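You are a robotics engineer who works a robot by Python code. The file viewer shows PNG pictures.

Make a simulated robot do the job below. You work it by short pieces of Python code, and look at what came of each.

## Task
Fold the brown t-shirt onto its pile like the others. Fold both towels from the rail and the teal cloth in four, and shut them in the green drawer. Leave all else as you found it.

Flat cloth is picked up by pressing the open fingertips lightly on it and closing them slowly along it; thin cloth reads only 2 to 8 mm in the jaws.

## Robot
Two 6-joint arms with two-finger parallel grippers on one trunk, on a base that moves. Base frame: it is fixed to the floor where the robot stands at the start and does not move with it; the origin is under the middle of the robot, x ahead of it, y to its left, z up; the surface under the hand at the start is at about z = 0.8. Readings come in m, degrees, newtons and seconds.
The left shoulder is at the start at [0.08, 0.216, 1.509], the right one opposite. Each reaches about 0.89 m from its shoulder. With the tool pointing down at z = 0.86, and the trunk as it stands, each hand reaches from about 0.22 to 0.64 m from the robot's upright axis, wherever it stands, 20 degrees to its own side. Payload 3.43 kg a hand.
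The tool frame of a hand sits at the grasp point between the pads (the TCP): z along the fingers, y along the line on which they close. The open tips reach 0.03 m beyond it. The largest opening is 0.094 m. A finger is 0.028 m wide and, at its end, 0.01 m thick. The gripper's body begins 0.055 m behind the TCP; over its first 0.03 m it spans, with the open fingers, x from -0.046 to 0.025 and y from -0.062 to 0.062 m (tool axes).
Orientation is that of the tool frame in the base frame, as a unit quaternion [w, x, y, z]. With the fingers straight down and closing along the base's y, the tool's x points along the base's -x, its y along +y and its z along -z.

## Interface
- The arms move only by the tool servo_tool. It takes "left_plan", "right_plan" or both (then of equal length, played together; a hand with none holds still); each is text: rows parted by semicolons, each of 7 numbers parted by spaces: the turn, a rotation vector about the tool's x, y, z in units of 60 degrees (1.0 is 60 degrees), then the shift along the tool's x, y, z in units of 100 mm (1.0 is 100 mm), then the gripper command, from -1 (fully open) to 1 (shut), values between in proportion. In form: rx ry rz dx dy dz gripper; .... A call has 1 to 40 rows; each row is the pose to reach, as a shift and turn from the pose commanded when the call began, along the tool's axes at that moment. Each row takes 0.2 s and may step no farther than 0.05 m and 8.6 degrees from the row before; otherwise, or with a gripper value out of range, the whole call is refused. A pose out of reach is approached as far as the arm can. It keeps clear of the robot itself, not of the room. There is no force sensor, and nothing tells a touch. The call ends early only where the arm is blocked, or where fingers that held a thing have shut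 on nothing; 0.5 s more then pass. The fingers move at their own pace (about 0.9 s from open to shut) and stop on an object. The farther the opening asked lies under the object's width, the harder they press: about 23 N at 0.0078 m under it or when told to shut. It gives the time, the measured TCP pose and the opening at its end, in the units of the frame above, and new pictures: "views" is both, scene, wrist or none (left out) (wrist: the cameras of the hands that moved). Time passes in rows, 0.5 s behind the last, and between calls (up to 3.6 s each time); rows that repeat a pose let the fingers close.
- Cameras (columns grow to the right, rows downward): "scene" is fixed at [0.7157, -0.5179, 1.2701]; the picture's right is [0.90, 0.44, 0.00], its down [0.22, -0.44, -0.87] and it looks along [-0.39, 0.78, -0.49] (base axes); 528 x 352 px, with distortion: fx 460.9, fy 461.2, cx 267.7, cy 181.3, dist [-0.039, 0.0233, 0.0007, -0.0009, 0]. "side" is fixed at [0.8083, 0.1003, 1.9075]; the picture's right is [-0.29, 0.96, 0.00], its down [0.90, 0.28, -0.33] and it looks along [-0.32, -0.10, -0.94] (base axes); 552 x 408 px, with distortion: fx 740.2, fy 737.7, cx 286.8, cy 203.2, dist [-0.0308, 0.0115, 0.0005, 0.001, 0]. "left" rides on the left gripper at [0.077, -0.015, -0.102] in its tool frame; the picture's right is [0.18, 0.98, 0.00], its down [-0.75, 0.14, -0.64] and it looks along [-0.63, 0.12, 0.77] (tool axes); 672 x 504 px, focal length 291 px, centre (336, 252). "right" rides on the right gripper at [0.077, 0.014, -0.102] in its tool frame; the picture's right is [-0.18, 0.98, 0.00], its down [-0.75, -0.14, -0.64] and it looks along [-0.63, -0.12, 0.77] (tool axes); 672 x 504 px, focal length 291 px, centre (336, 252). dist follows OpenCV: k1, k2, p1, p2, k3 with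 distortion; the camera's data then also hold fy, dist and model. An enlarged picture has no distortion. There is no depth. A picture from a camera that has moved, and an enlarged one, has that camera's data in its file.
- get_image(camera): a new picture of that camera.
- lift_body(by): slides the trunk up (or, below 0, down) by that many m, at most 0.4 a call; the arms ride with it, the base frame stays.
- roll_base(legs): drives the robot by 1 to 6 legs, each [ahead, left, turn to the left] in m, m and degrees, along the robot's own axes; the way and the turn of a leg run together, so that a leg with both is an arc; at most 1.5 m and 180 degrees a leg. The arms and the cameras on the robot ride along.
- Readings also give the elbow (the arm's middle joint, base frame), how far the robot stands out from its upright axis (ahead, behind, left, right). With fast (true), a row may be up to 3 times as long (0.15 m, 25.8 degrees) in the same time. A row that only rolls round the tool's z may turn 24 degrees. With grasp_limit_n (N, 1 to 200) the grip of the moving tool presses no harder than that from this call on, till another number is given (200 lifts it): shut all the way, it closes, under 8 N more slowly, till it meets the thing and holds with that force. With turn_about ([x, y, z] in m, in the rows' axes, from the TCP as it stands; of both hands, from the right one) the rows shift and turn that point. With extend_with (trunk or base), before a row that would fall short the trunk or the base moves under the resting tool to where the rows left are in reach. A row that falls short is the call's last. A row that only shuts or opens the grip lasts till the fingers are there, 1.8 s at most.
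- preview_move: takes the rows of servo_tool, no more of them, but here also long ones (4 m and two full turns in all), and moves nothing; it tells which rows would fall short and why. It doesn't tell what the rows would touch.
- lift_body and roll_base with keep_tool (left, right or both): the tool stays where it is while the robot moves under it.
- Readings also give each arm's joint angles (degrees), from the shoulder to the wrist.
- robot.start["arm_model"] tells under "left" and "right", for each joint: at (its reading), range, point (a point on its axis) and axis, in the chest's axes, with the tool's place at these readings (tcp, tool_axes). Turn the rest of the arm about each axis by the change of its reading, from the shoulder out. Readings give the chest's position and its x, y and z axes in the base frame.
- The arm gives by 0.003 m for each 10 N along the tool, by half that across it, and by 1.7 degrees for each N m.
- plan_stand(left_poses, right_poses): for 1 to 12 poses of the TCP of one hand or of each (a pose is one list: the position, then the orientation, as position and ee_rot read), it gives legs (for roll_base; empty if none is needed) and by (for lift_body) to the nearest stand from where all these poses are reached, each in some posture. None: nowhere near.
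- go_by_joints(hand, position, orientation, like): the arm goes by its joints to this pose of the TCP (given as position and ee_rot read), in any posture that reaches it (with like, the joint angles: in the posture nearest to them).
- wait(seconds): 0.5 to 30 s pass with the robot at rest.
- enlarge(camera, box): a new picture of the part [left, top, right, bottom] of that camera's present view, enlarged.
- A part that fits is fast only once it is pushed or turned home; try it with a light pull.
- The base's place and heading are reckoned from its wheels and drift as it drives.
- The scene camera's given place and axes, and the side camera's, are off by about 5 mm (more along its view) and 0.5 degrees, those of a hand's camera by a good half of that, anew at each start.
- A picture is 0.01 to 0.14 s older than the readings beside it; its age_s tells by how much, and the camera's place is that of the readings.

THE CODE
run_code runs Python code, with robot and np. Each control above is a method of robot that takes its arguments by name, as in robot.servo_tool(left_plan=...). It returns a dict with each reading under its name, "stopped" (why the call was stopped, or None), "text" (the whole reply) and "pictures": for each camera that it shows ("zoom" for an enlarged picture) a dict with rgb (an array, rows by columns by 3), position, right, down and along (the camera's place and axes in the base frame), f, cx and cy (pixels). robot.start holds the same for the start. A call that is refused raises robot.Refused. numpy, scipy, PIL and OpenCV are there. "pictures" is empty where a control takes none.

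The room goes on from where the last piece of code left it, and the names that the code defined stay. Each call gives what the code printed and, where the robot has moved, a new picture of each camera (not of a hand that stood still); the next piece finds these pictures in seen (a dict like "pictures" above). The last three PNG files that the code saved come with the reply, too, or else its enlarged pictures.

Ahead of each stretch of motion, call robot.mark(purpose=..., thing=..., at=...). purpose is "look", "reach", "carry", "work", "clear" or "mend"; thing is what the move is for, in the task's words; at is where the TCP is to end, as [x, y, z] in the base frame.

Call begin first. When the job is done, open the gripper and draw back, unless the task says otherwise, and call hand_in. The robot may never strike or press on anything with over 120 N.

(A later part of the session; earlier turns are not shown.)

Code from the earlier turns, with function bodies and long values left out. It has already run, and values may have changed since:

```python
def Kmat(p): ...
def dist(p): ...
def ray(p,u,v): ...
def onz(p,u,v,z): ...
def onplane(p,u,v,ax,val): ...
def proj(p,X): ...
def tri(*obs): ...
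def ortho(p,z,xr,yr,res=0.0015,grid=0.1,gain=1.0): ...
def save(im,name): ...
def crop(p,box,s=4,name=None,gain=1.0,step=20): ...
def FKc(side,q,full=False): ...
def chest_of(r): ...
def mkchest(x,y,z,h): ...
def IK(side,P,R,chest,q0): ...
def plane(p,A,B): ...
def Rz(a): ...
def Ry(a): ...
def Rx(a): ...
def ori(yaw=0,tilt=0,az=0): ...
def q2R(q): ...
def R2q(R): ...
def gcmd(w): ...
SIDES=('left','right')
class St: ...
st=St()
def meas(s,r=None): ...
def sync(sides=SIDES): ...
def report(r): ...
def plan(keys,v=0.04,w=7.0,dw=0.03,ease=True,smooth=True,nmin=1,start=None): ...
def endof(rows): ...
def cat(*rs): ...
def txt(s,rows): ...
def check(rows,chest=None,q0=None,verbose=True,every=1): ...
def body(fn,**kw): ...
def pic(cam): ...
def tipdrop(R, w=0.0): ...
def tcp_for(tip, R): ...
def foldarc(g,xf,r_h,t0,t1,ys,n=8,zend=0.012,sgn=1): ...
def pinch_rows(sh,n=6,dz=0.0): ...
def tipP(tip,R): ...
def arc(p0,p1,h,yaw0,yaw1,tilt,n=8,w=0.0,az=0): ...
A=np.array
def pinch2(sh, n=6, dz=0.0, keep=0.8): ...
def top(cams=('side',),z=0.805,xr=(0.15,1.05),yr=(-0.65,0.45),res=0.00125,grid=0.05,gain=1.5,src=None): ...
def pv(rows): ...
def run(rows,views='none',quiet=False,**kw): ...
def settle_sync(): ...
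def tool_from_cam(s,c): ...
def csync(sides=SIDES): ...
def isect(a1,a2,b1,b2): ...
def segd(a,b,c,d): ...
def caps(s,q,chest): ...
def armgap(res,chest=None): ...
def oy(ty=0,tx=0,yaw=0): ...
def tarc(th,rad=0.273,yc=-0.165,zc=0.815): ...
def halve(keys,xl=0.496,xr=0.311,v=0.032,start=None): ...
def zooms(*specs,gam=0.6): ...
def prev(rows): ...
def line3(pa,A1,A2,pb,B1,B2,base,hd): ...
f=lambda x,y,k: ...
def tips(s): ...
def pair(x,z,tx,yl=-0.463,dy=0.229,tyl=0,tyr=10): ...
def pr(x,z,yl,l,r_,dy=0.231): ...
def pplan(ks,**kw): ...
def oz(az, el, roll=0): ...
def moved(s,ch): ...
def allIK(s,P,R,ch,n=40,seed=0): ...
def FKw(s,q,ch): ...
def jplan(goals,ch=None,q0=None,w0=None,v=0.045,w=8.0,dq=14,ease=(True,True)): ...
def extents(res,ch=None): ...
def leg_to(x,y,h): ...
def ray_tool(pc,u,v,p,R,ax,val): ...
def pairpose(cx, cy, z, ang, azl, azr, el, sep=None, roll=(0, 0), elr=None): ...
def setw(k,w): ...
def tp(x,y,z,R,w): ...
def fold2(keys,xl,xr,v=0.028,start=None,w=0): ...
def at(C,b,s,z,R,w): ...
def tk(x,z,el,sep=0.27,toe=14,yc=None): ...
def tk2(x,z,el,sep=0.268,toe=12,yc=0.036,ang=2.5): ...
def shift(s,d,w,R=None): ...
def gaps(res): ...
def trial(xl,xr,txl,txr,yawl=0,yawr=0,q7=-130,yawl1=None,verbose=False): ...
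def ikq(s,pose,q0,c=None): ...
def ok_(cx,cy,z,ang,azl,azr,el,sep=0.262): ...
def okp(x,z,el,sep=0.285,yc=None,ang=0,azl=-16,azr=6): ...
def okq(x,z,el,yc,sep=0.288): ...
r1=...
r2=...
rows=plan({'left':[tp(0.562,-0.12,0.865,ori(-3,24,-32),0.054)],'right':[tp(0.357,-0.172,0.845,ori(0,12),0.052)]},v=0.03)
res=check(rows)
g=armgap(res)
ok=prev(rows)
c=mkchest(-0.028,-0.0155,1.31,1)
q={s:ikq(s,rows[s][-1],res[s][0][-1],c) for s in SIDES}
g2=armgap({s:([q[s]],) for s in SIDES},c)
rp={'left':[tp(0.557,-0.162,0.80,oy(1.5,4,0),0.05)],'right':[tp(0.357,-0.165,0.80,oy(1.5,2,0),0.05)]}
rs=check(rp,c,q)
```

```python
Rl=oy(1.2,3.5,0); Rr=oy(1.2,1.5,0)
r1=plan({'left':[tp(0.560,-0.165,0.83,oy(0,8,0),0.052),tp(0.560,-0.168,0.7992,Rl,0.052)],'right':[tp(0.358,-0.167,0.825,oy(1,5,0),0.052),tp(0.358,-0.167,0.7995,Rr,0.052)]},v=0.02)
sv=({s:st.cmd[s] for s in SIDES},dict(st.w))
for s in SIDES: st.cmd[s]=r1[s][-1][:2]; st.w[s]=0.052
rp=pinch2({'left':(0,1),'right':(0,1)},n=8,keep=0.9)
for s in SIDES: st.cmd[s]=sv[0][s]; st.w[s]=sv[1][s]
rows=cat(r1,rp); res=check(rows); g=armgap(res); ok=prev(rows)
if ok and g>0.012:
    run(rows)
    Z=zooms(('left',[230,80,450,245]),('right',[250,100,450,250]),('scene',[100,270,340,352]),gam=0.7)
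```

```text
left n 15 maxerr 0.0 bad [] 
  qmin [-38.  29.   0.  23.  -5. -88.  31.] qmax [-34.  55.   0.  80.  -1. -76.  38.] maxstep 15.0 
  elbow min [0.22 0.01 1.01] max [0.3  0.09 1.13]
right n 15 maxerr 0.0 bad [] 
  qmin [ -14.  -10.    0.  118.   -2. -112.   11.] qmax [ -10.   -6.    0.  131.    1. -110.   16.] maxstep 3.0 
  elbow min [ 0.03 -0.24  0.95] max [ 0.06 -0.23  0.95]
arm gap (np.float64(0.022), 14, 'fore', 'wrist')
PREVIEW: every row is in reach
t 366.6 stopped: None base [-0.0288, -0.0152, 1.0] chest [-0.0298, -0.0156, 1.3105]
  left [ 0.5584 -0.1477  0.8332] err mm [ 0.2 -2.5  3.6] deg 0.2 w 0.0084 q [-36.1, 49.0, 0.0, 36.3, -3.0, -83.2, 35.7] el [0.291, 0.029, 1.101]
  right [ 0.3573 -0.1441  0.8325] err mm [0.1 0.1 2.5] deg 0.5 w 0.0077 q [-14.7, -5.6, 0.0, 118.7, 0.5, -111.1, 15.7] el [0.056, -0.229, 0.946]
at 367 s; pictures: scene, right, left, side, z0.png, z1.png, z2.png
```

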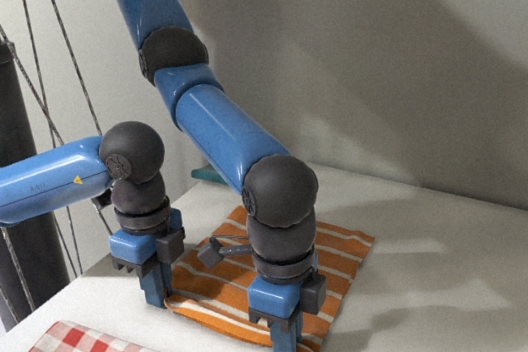

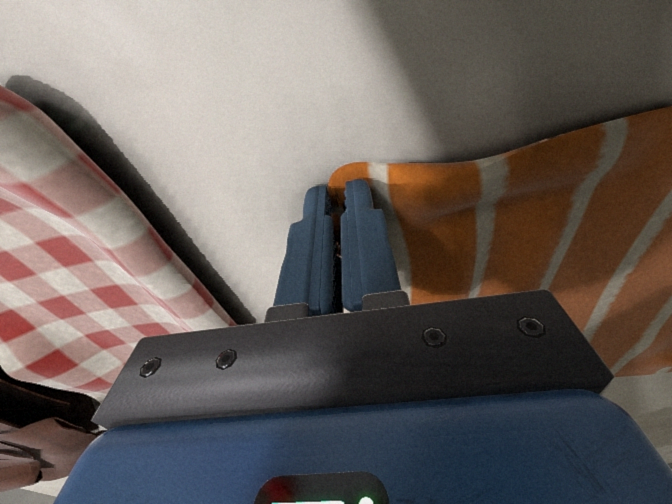

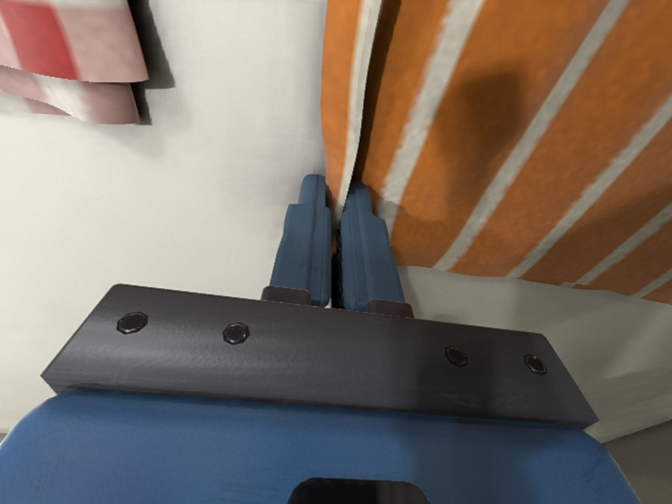

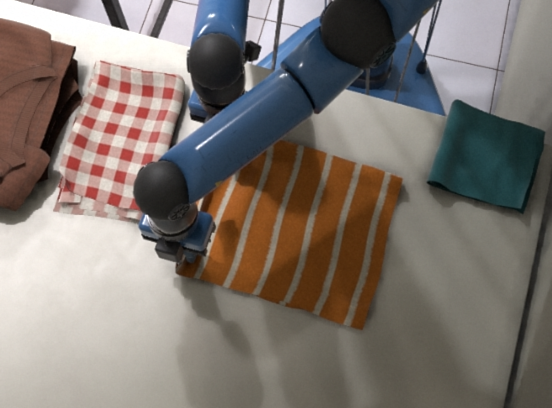

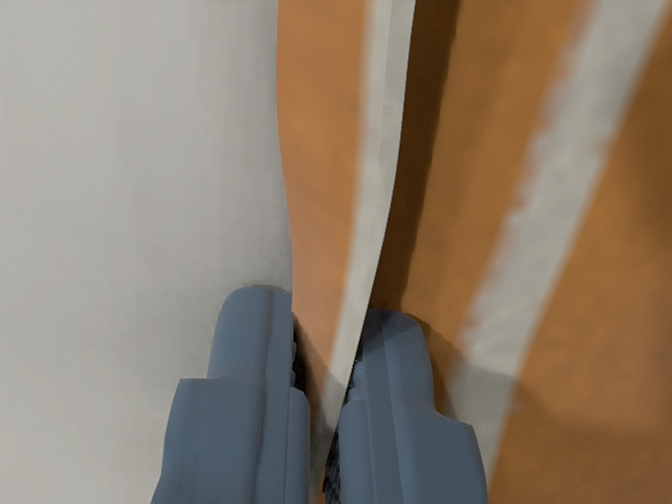

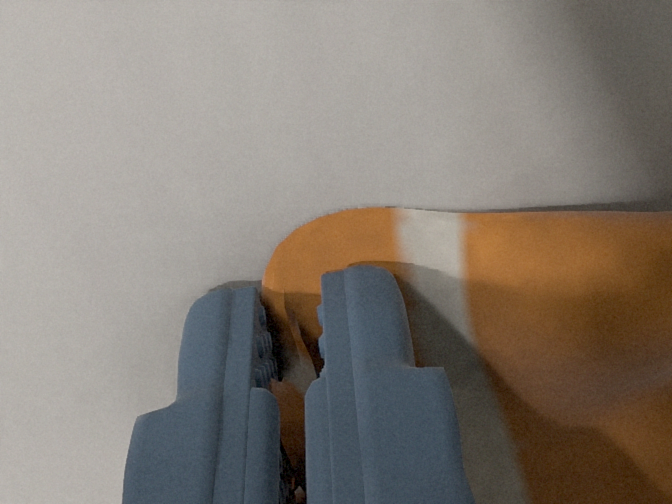

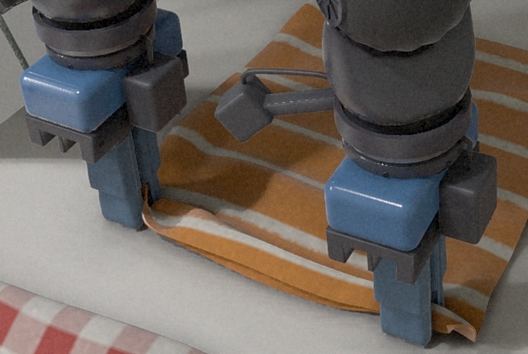

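```python
pS=seen['side']; print(onz(pS,402,177,0.808),onz(pS,363,329,0.805))
tL=tips('left'); tR=tips('right')
r0={'left':[shift('left',[0,0,0.004],0),shift('left',[0,0,0.007],0)],'right':[shift('right',[0,0,0.0035],0),shift('right',[0,0,0.007],0)]}
KL=[];KR=[]
for u,z,l,r_ in [(0.08,0.853,(1,7,0),(8,10)),(0.28,0.89,(0,9,0),(17,18)),(0.52,0.90,(-1,8,0),(24,20)),(0.76,0.885,(-2,6,0),(28,17)),(0.92,0.853,(-2,3,0),(28,12)),(1.0,0.826,(-2,2,0),(26,8))]:
    KL.append(tp(tL[0]+0.002*u,tL[1]+(0.104-tL[1])*u,z,oy(*l),0)); KR.append(tp(tR[0],tR[1]+(0.106-tR[1])*u,z,oy(*r_),0))
r1=plan({'left':KL,'right':KR},v=0.025,start=endof(r0))
rows=cat(r0,r1); res=check(rows); g=armgap(res); ok=prev(rows)
if ok and g>0.012:
    robot.mark(purpose='work',thing='orange striped towel',at=list(map(float,rows['left'][-1][0])))
    run(rows)
    Z=zooms(('scene',[190,170,400,320]),gam=0.7)
```

```text
[0.3396 0.1481 0.808 ] [0.5927 0.1526 0.805 ]
left n 17 maxerr 0.0 bad [] 
  qmin [ -36.   27.    0.   38.   -5. -110.   10.] qmax [-11.  48.   0.  86.   2. -84.  35.] maxstep 10.0 
  elbow min [0.24 0.03 1.01] max [0.29 0.17 1.1 ]
right n 17 maxerr 0.0 bad [] 
  qmin [ -40.  -10.    0.  110.    1. -112.   16.] qmax [-14.   2.   0. 136.  14. -89.  45.] maxstep 5.0 
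  elbow min [ 0.03 -0.24  0.95] max [ 0.09 -0.2   0.95]
arm gap (np.float64(0.013), 13, 'fore', 'body')
PREVIEW: every row is in reach
t 370.5 stopped: None base [-0.0288, -0.0152, 1.0] chest [-0.028, -0.0154, 1.3105]
  left [0.5609 0.105  0.8552] err mm [-0.1 -0.  -0.8] deg 0.1 w 0.0066 q [-10.9, 27.1, 0.0, 79.5, 1.6, -104.4, 10.4] el [0.244, 0.167, 1.005]
  right [0.353  0.0936 0.8518] err mm [-0.8  0.6 -0.9] deg 0.2 w 0.0026 q [-40.1, 1.9, 0.0, 110.1, 13.8, -88.4, 45.1] el [0.091, -0.198, 0.95]
at 370 s; pictures: scene, right, left, side, z0.png
```

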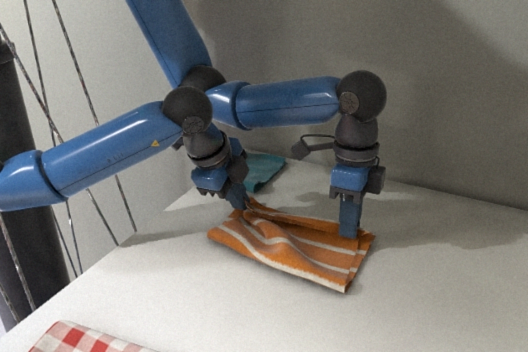

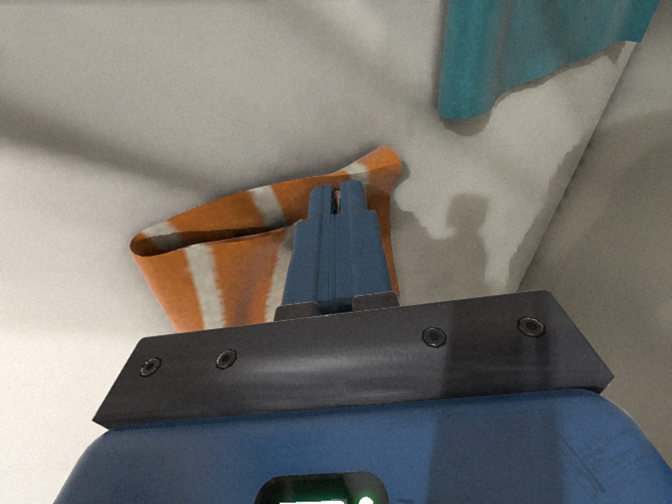

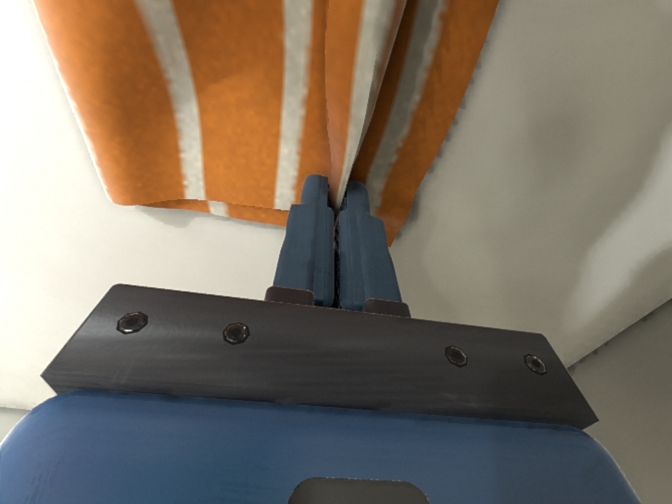

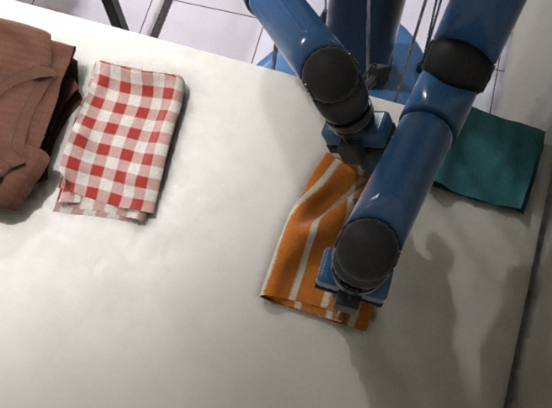

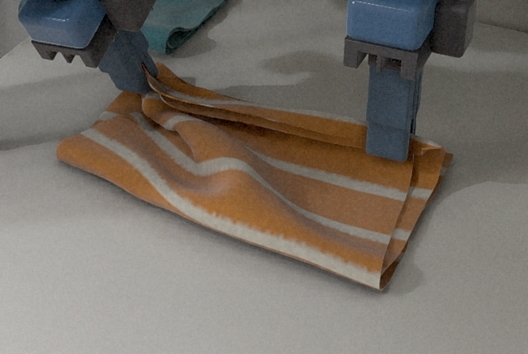

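```python
Z=zooms(('scene',[200,185,310,265]),('side',[250,130,400,340]),('right',[120,120,420,345]),gam=0.7)
```

```text
at 370 s; pictures: z0.png, z1.png, z2.png
```

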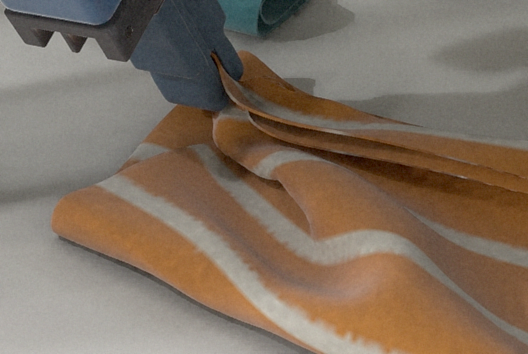

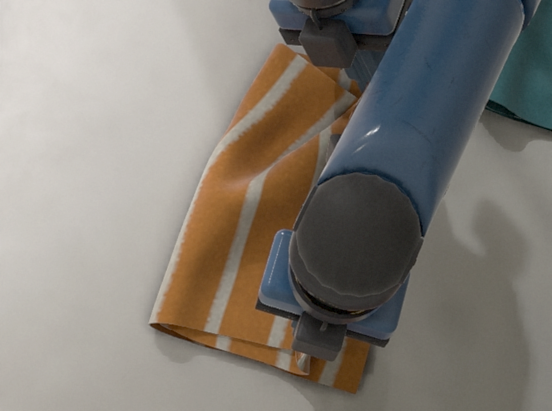

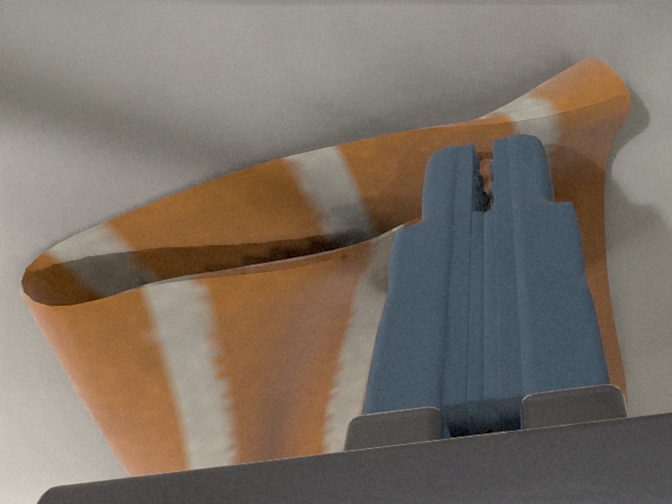

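```python
rows=plan({'right':[shift('right',[-0.026,0.006,0.003],0,oy(26,9,0))]},v=0.01)
res=check(rows); g=armgap(res); ok=prev(rows)
if ok and g>0.012:
    robot.mark(purpose='mend',thing='orange striped towel',at=list(map(float,rows['right'][-1][0])))
    run(rows)
    Z=zooms(('scene',[190,170,400,320]),('scene',[195,180,305,260]),('right',[120,120,420,345]),gam=0.7)
```

```text
right n 4 maxerr 0.0 bad [] 
  qmin [-44.  -1.   0. 111.  11. -88.  46.] qmax [-41.   1.   0. 114.  13. -88.  49.] maxstep 1.0 
  elbow min [ 0.08 -0.21  0.95] max [ 0.09 -0.2   0.95]
arm gap (np.float64(0.01), 3, 'fore', 'body')
PREVIEW: every row is in reach
at 370 s; pictures: scene, side
```

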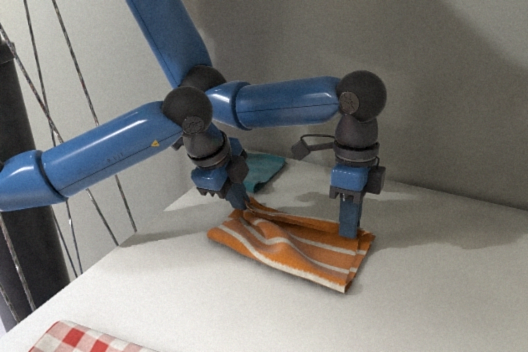

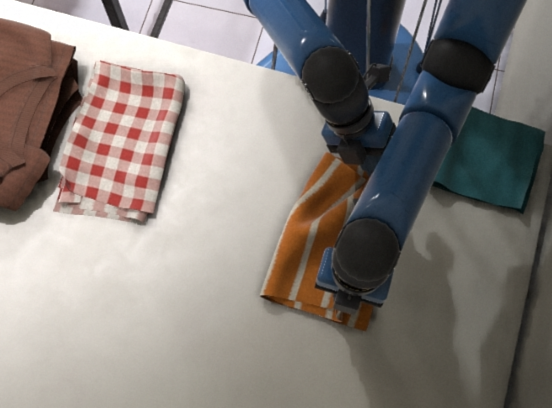

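```python
rows=plan({'right':[shift('right',[-0.026,0.010,0.003],0,oy(36,9,0))]},v=0.01,w=4)
res=check(rows); g=armgap(res); ok=prev(rows)
if ok and g>0.012:
    robot.mark(purpose='mend',thing='orange striped towel',at=list(map(float,rows['right'][-1][0])))
    run(rows)
    Z=zooms(('scene',[190,170,400,320]),('scene',[195,180,305,260]),('right',[120,120,420,345]),gam=0.7)
```

```text
right n 4 maxerr 0.0 bad [] 
  qmin [-40.  -5.   0. 111.  15. -87.  45.] qmax [-40.   1.   0. 114.  20. -78.  45.] maxstep 4.0 
  elbow min [ 0.06 -0.23  0.95] max [ 0.09 -0.2   0.95]
arm gap (np.float64(0.019), 0, 'fore', 'body')
PREVIEW: every row is in reach
t 371.7 stopped: None base [-0.0288, -0.0152, 1.0] chest [-0.0282, -0.0154, 1.3105]
  left [0.5601 0.1049 0.8548] err mm [-0.9 -0.1 -1.2] deg 0.4 w 0.0062 q [-10.9, 27.2, 0.0, 79.3, 1.6, -104.6, 10.4] el [0.244, 0.167, 1.005]
  right [0.3286 0.0986 0.8523] err mm [ 1.3  0.  -0.7] deg 0.2 w 0.0026 q [-40.2, -4.6, 0.0, 113.9, 19.9, -77.9, 45.2] el [0.06, -0.225, 0.946]
at 372 s; pictures: scene, right, side, z0.png, z1.png, z2.png
```

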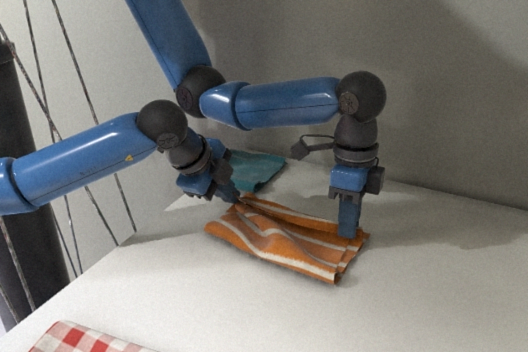

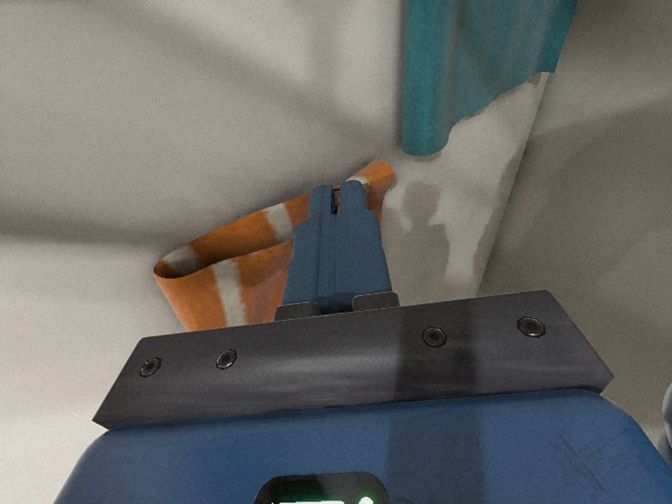

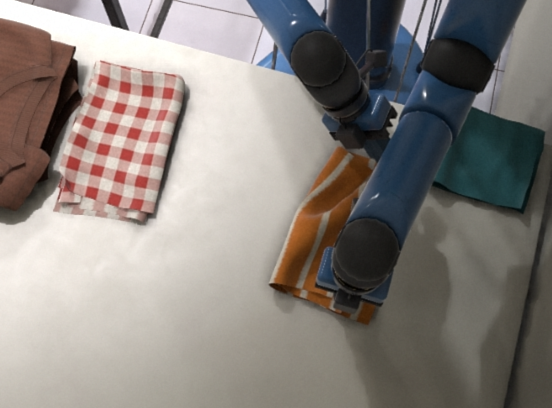

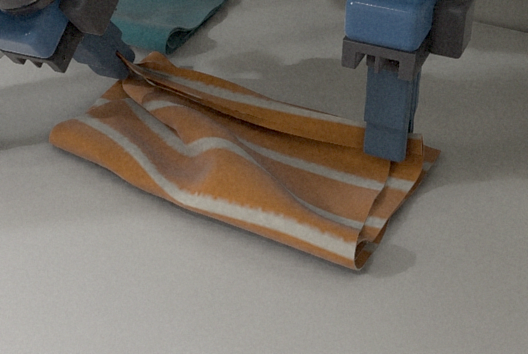

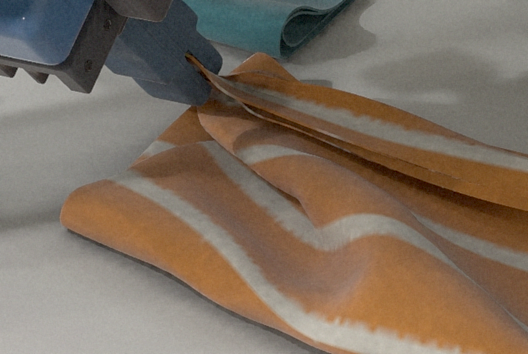

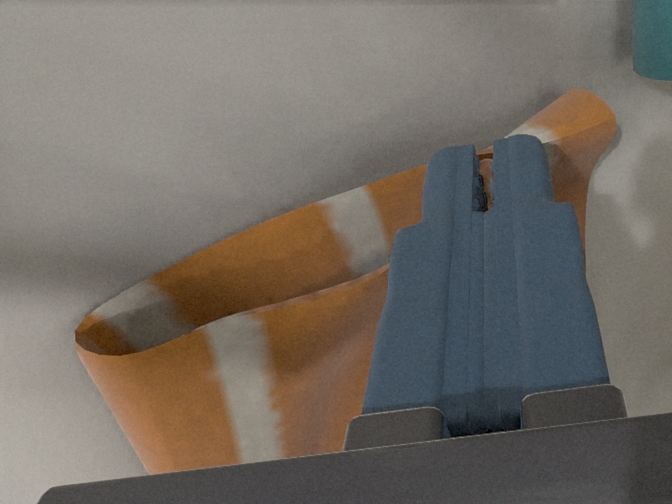

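```python
rows=plan({'right':[shift('right',[0.002,0.042,0.002],0,oy(48,9,0))]},v=0.012,w=4)
res=check(rows); g=armgap(res); ok=prev(rows)
if ok and g>0.012:
    robot.mark(purpose='work',thing='orange striped towel',at=list(map(float,rows['right'][-1][0])))
    run(rows)
    Z=zooms(('scene',[190,170,400,320]),('scene',[195,180,305,260]),gam=0.7)
```

```text
right n 5 maxerr 0.0 bad [] 
  qmin [-41.  -5.   0. 108.  21. -76.  42.] qmax [-40.  -5.   0. 113.  30. -65.  45.] maxstep 4.0 
  elbow min [ 0.06 -0.23  0.95] max [ 0.06 -0.23  0.95]
arm gap (np.float64(0.018), 4, 'fore', 'body')
PREVIEW: every row is in reach
t 373.1 stopped: None base [-0.0288, -0.0152, 1.0] chest [-0.0283, -0.0155, 1.3105]
  left [0.5601 0.1052 0.855 ] err mm [-0.9  0.2 -1. ] deg 0.5 w 0.0064 q [-10.9, 27.2, 0.0, 79.3, 1.5, -104.6, 10.4] el [0.244, 0.167, 1.005]
  right [0.3298 0.1353 0.8502] err mm [ 0.5 -0.7 -0.6] deg 0.7 w 0.0026 q [-41.0, -5.0, 0.0, 108.7, 29.0, -63.9, 42.7] el [0.059, -0.226, 0.946]
at 373 s; pictures: scene, right, side, z0.png, z1.png
```

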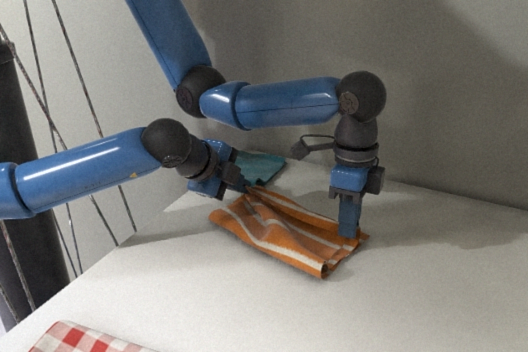

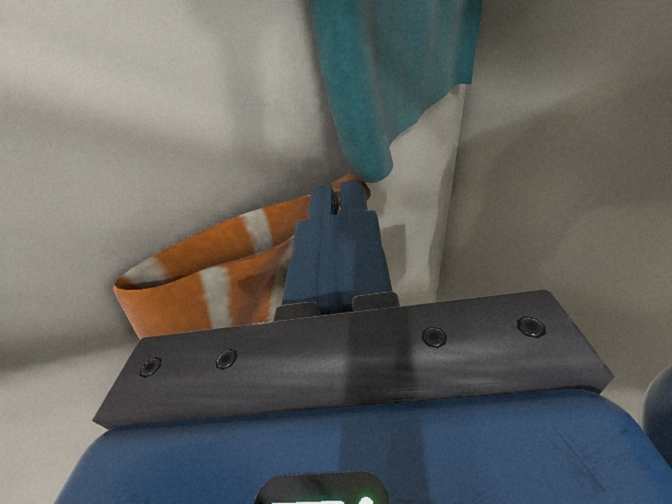

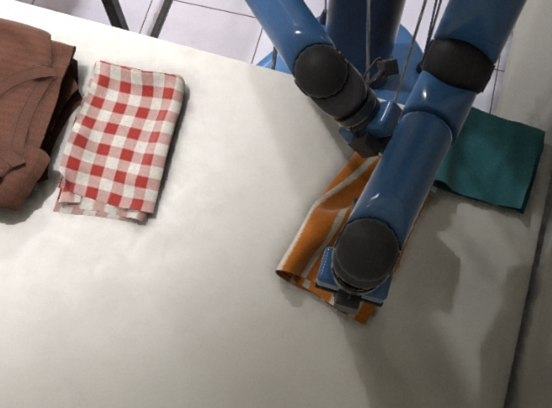

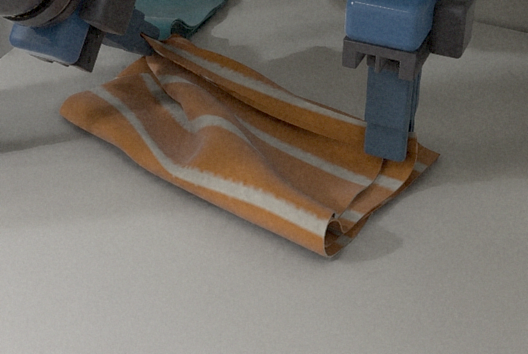

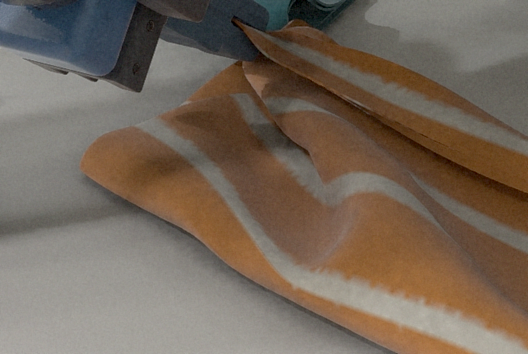

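```python
r1=plan({'left':[shift('left',[0.001,0.012,-0.002],0.012),shift('left',[0.003,0.066,-0.004],0.026)],'right':[shift('right',[0,0.004,0.003],0.008),shift('right',[0,0.014,0.008],0.018)]},v=0.011,dw=0.008,ease=False)
r2=plan({'left':[tp(0.562,0.175,0.865,oy(-2,4,0),0.04),tp(0.55,0.21,0.91,oy(-4,14,0),0.05)],
         'right':[tp(0.33,0.135,0.87,oy(46,10),0.025),tp(0.35,-0.04,0.92,oy(25,28),0.04)]},v=0.04,w=8,start=endof(r1))
rows=cat(r1,r2); res=check(rows); g=armgap(res); ok=prev(rows)
if ok and g>0.011:
    robot.mark(purpose='clear',thing='orange striped towel',at=list(map(float,rows['left'][-1][0])))
    run(rows)
    Z=zooms(('scene',[190,165,390,300]),('right',[280,0,560,210]),gam=0.7)
    top(('side',),z=0.812,xr=(0.25,0.66),yr=(-0.08,0.28),res=0.0006,gain=1.4)
```

```text
left n 14 maxerr 0.0 bad [] 
  qmin [ -10.   21.    0.   79.    2. -112.   -0.] qmax [   2.   27.    0.  104.    5. -104.   10.] maxstep 6.0 
  elbow min [0.21 0.17 0.99] max [0.24 0.21 1.  ]
right n 14 maxerr 0.0 bad [] 
  qmin [-43. -17.   0. 108.   6. -89.  37.] qmax [-28.  -3.   0. 142.  29. -65.  47.] maxstep 8.0 
  elbow min [-0.   -0.26  0.95] max [ 0.07 -0.22  0.95]
arm gap (np.float64(0.017), 2, 'fore', 'body')
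PREVIEW: every row is in reach
t 376.2 stopped: None base [-0.0288, -0.0152, 1.0] chest [-0.0285, -0.0154, 1.3105]
  left [0.5429 0.2117 0.9389] err mm [ 0.2 -0.3 -0.1] deg 0.5 w 0.0492 q [2.2, 21.0, 0.0, 104.1, 4.7, -111.1, -0.6] el [0.212, 0.21, 0.985]
  right [ 0.3351 -0.0508  0.9433] err mm [-0.8  0.4 -0.7] deg 0.1 w 0.0401 q [-28.2, -16.7, 0.0, 142.3, 5.7, -89.1, 37.2] el [-0.006, -0.263, 0.953]
at 376 s; pictures: scene, right, left, side, z0.png, z1.png, top_side.png
```

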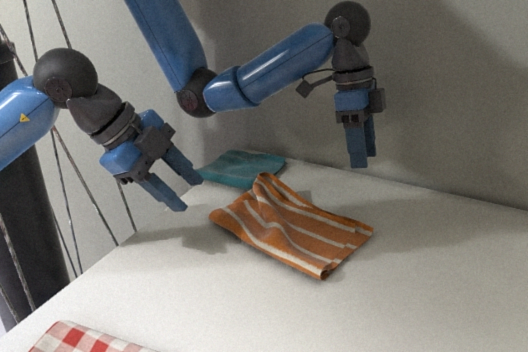

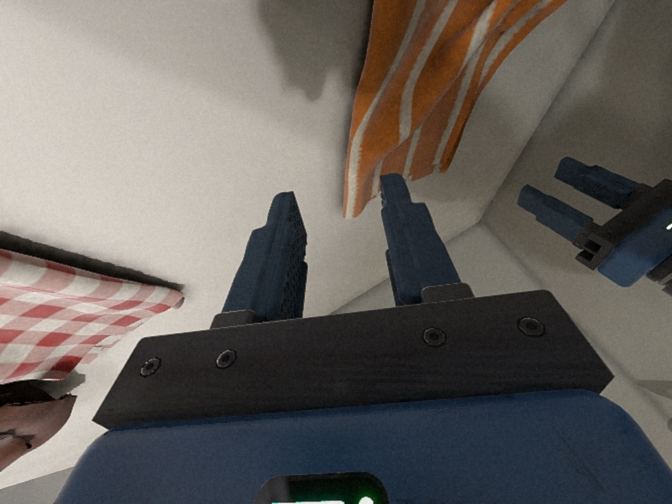

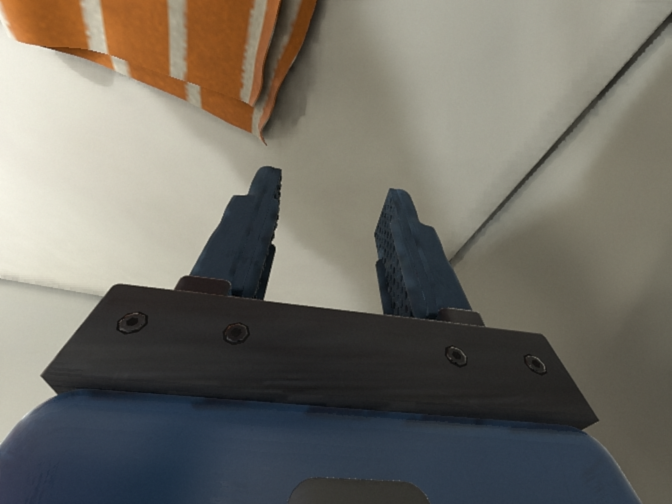

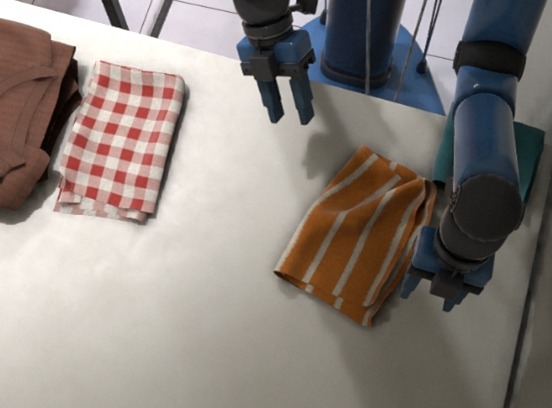

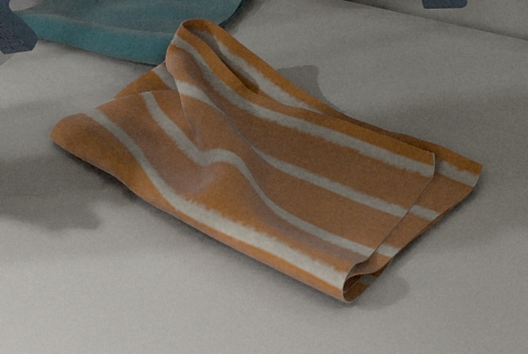

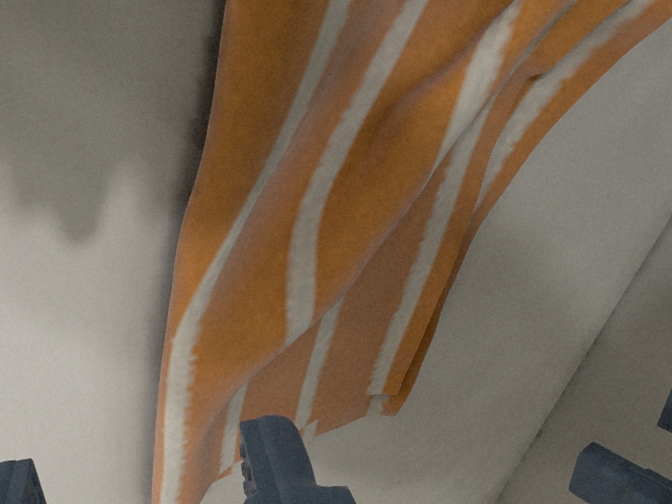

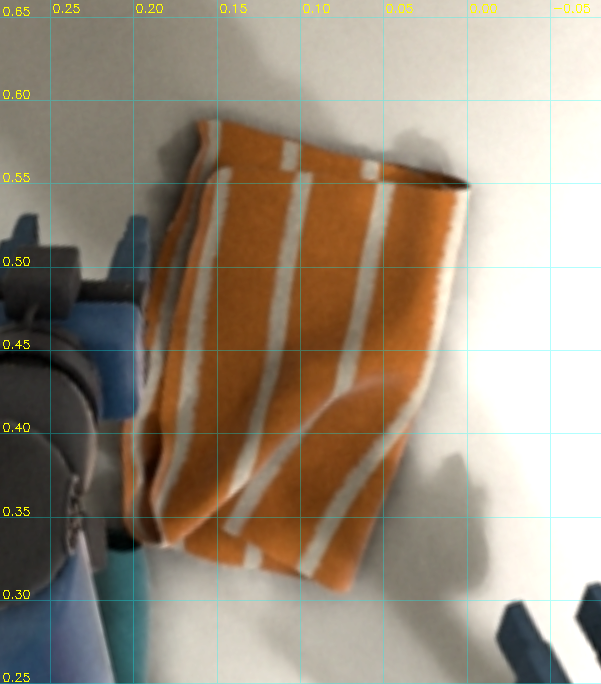

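```python
csync()
Zs=zooms(('side',[345,135,455,235]),('scene',[205,165,315,245]),gam=0.7)
```

```text
csync left [ 0.2 -0.5 -0.4]
csync right [-0.9  0.2 -0.2]
at 376 s; pictures: z0.png, z1.png
```

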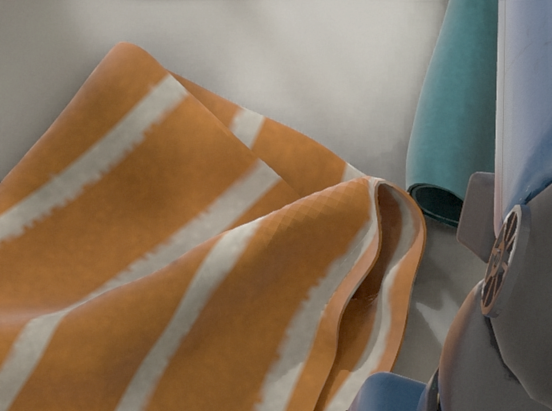

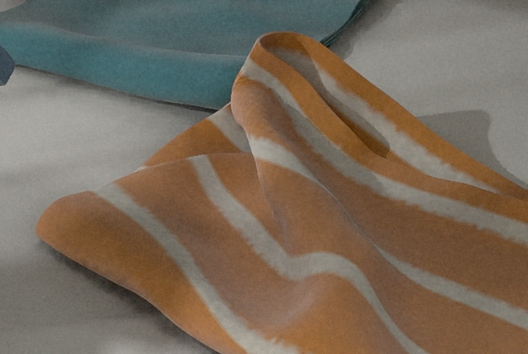

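```python
Rl=ori(-101,0); Rr=oy(30,12,-15)
r1=plan({'left':[tp(0.50,0.17,0.875,ori(-60,7),0.065),tp(0.468,0.145,0.835,Rl,0.07),tp(0.468,0.145,0.8015,Rl,0.07)],
         'right':[tp(0.35,0.04,0.895,oy(28,18,-8),0.015),tp(0.354,0.10,0.86,Rr,0.0),tp(0.354,0.114,0.8125,Rr,0.0)]},v=0.03,w=8)
r2=plan({'left':[r1['left'][-1]],'right':[tp(0.326,0.058,0.8125,Rr,0.0)]},v=0.012,start=endof(r1))
rows=cat(r1,r2); res=check(rows); g=armgap(res); ok=prev(rows)
if ok and g>0.012:
    robot.mark(purpose='mend',thing='orange striped towel',at=list(map(float,rows['right'][-1][0])))
    run(r1)
    Z=zooms(('scene',[195,165,345,275]),gam=0.7)
```

```text
left n 23 maxerr 5.1 bad [9, 10, 11, 12] 
  qmin [  -8.   12.    0.   98.   -0. -115.  -93.] qmax [   2.   21.    0.  106.    5. -110.   -4.] maxstep 7.0 
  elbow min [0.16 0.19 0.96] max [0.21 0.21 0.98]
right n 23 maxerr 0.0 bad [] 
  qmin [-42. -16.   0. 110.   6. -93.  38.] qmax [-29.  -1.   0. 142.  15. -79.  62.] maxstep 5.0 
  elbow min [-0.   -0.26  0.95] max [ 0.08 -0.21  0.95]
arm gap (np.float64(0.021), 13, 'fore', 'body')
PREVIEW: left hand would fall short: row 11, 12, 13 (row 11: joint 5 at its end (1 is at the shoulder); short by 0.011 m and 8.0 degrees; another posture of the arm reaches the last pose; with extend_with the robot looks for a place from which the rows are in reach)
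at 376 s; pictures: scene, side
```

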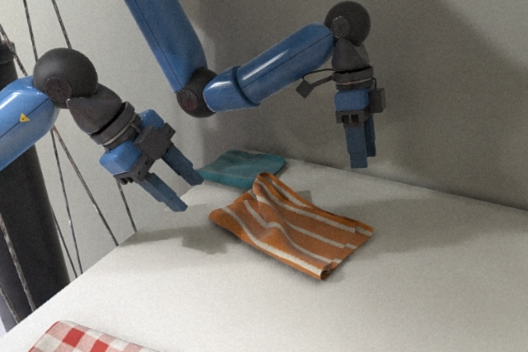

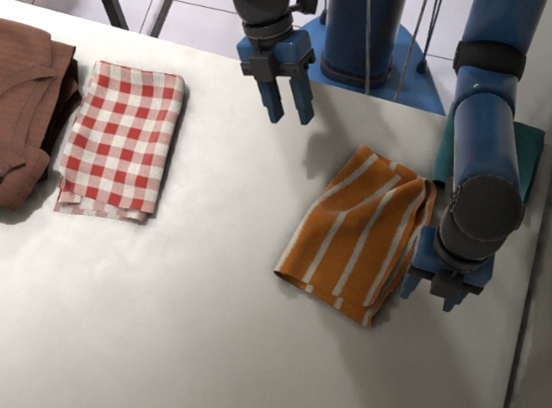

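```python
r1=plan({'left':[tp(0.505,0.17,0.87,ori(-60,11),0.065),tp(0.472,0.146,0.832,ori(-101,5),0.07),tp(0.468,0.145,0.8015,Rl,0.07)],
         'right':[tp(0.35,0.04,0.895,oy(28,18,-8),0.015),tp(0.354,0.10,0.86,Rr,0.0),tp(0.354,0.114,0.8125,Rr,0.0)]},v=0.03,w=8)
r2=plan({'left':[r1['left'][-1]],'right':[tp(0.326,0.058,0.8125,Rr,0.0)]},v=0.012,start=endof(r1))
rows=cat(r1,r2); res=check(rows); g=armgap(res); ok=prev(rows)
if ok and g>0.012:
    robot.mark(purpose='mend',thing='orange striped towel',at=list(map(float,rows['right'][-1][0])))
    run(r1)
    Z=zooms(('scene',[195,165,345,275]),gam=0.7)
```

```text
left n 23 maxerr 0.0 bad [] 
  qmin [  -9.   11.    0.   98.   -1. -112.  -93.] qmax [   2.   21.    0.  107.    4. -110.   -4.] maxstep 7.0 
  elbow min [0.15 0.19 0.96] max [0.21 0.21 0.98]
right n 23 maxerr 0.0 bad [] 
  qmin [-42. -16.   0. 110.   6. -93.  38.] qmax [-29.  -1.   0. 142.  15. -79.  62.] maxstep 4.0 
  elbow min [-0.   -0.26  0.95] max [ 0.08 -0.21  0.95]
arm gap (np.float64(0.02), 13, 'fore', 'body')
PREVIEW: every row is in reach
t 380.0 stopped: None base [-0.0288, -0.0152, 1.0] chest [-0.0292, -0.0156, 1.3106]
  left [0.4691 0.1441 0.835 ] err mm [ 1.1 -0.9  3.5] deg 0.2 w 0.0677 q [-8.5, 12.4, 0.0, 97.9, 0.0, -110.2, -93.1] el [0.161, 0.186, 0.965]
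  right [0.3472 0.0999 0.8373] err mm [-0.6  0.6 -0.6] deg 0.4 w 0.0 q [-41.7, -1.8, 0.0, 109.8, 13.0, -78.4, 61.2] el [0.074, -0.212, 0.947]
at 380 s; pictures: scene, right, left, side, z0.png
```

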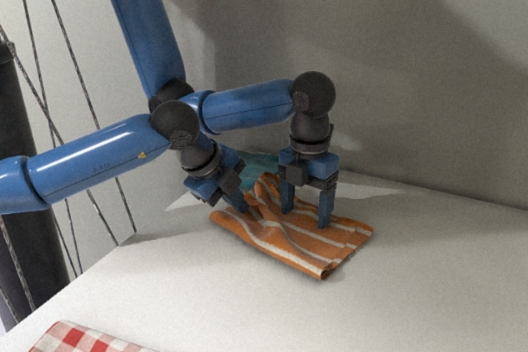

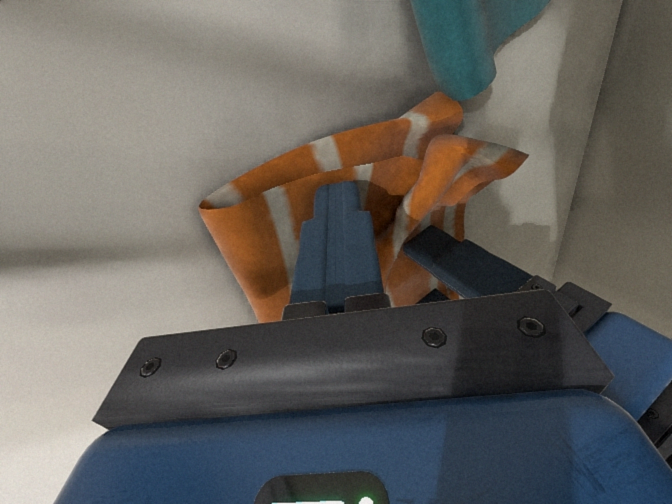

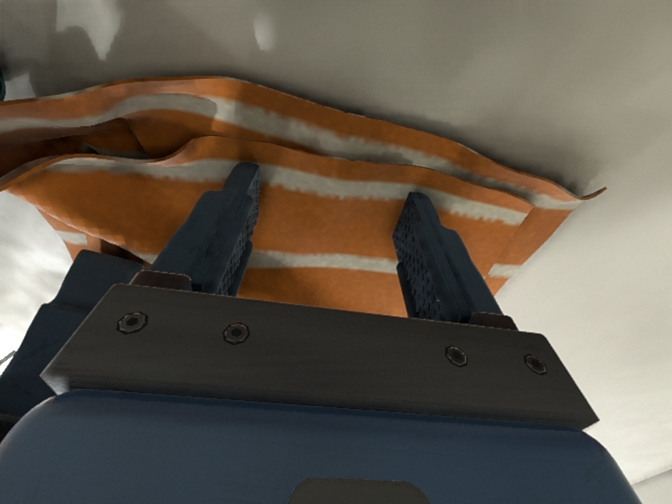

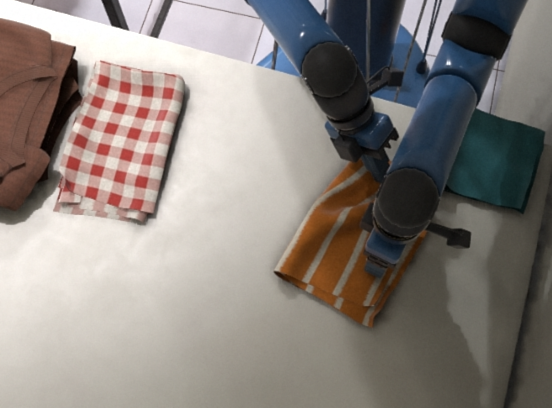

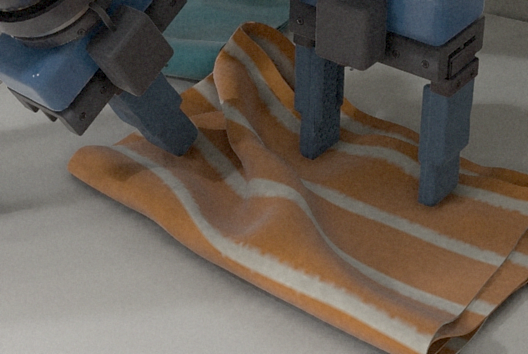

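```python
r2=plan({'right':[tp(0.352,0.111,0.8105,Rr,0.0),tp(0.326,0.056,0.8105,Rr,0.0)]},v=0.011,smooth=False)
run(r2)
Z=zooms(('scene',[185,165,385,300]),gam=0.7)
```

```text
t 382.1 stopped: None base [-0.0287, -0.0151, 1.0] chest [-0.0293, -0.0155, 1.3105]
  left [0.4688 0.1441 0.835 ] err mm [ 0.8 -0.9  3.5] deg 0.3 w 0.0694 q [-8.5, 12.4, 0.0, 97.9, 0.1, -110.2, -93.0] el [0.161, 0.186, 0.965]
  right [0.3202 0.0423 0.8361] err mm [0.4 1.  0.2] deg 0.6 w 0.0 q [-36.7, -11.1, 0.0, 118.7, 15.6, -78.9, 56.4] el [0.028, -0.25, 0.948]
at 382 s; pictures: scene, right, side, z0.png
```

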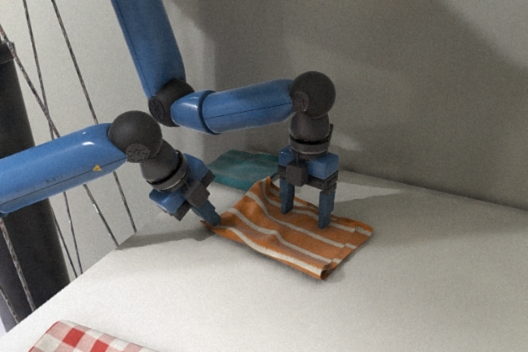

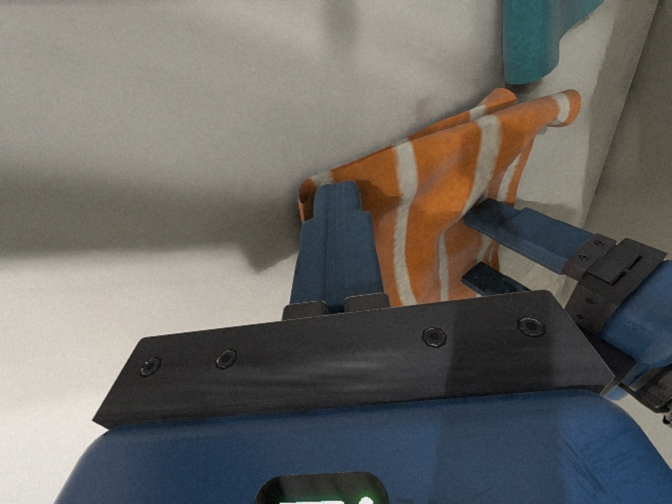

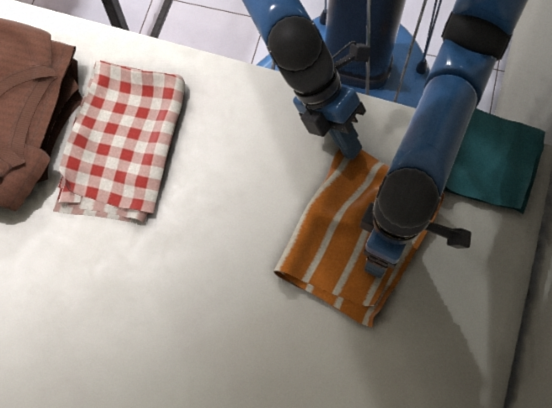

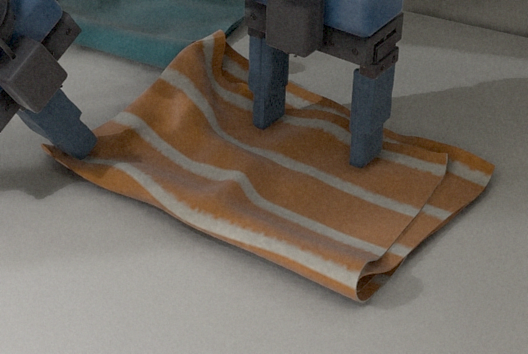

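```python
tL=tips('left'); tR=tips('right'); Rl0=st.cmd['left'][1]; Rr0=st.cmd['right'][1]
KL=[];KR=[]
for u in (0.0,0.35,0.7,1.0):
    c=tL+A([-0.118,-0.018,0])*u; Q=Rz(12*u); p=c+Q@(tR-tL); p[2]=0.8085
    KL.append(tp(*c,Q@Rl0,0.07)); KR.append(tp(*p,Q@Rr0,0.0))
r1=plan({'left':KL[1:],'right':KR[1:]},v=0.022,ease=(True,False),start={'left':KL[0],'right':KR[0]})
r1=cat({'left':[KL[0]],'right':[KR[0]]},r1)
cE=tL+A([-0.150,-0.018,0])
r2=plan({'left':[tp(cE[0]+0.012,cE[1],cE[2],Rz(12)@Rl0,0.07),tp(*cE,Rz(12)@Rl0,0.07)],'right':[tp(p[0]+0.003,p[1]-0.01,0.84,oy(27,14,-3),0.015),tp(0.27,-0.08,0.875,oy(18,18,0),0.04)]},v=0.035,start=endof(r1),ease=(False,True))
rows=cat(r1,r2); res=check(rows); g=armgap(res); ok=prev(rows); print(p)
if ok and g>0.012:
    robot.mark(purpose='carry',thing='orange striped towel',at=list(map(float,rows['left'][-1][0])))
    run(rows)
    top(('side',),z=0.812,xr=(0.1,0.62),yr=(-0.45,0.4),res=0.001,gain=1.4)
```

```text
left n 12 maxerr 0.0 bad [] 
  qmin [ -16.  -10.    0.   97.    0. -113.  -93.] qmax [  -8.   12.    0.  123.    0. -110.  -74.] maxstep 4.0 
  elbow min [0.02 0.19 0.95] max [0.16 0.21 0.96]
right n 12 maxerr 0.0 bad [] 
  qmin [-45. -27.   0. 118.   5. -93.  34.] qmax [-29. -11.   0. 145.  21. -79.  57.] maxstep 9.0 
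  elbow min [-0.06 -0.33  0.95] max [ 0.03 -0.25  0.97]
arm gap (np.float64(0.075), 0, 'fore', 'body')
PREVIEW: every row is in reach
[0.2296 0.0104 0.8085]
t 385.0 stopped: None base [-0.0288, -0.0152, 1.0] chest [-0.0286, -0.0157, 1.3105]
  left [0.3193 0.1256 0.8349] err mm [ 1.3 -1.4  3.4] deg 0.4 w 0.0692 q [-16.2, -9.8, 0.0, 123.3, 0.3, -113.3, -73.5] el [0.024, 0.208, 0.947]
  right [ 0.2608 -0.0889  0.9014] err mm [ 0.1 -0.1 -0.7] deg 0.3 w 0.0401 q [-28.4, -27.5, 0.0, 145.2, 6.3, -92.9, 33.7] el [-0.063, -0.296, 0.972]
at 385 s; pictures: scene, right, left, side, top_side.png
```

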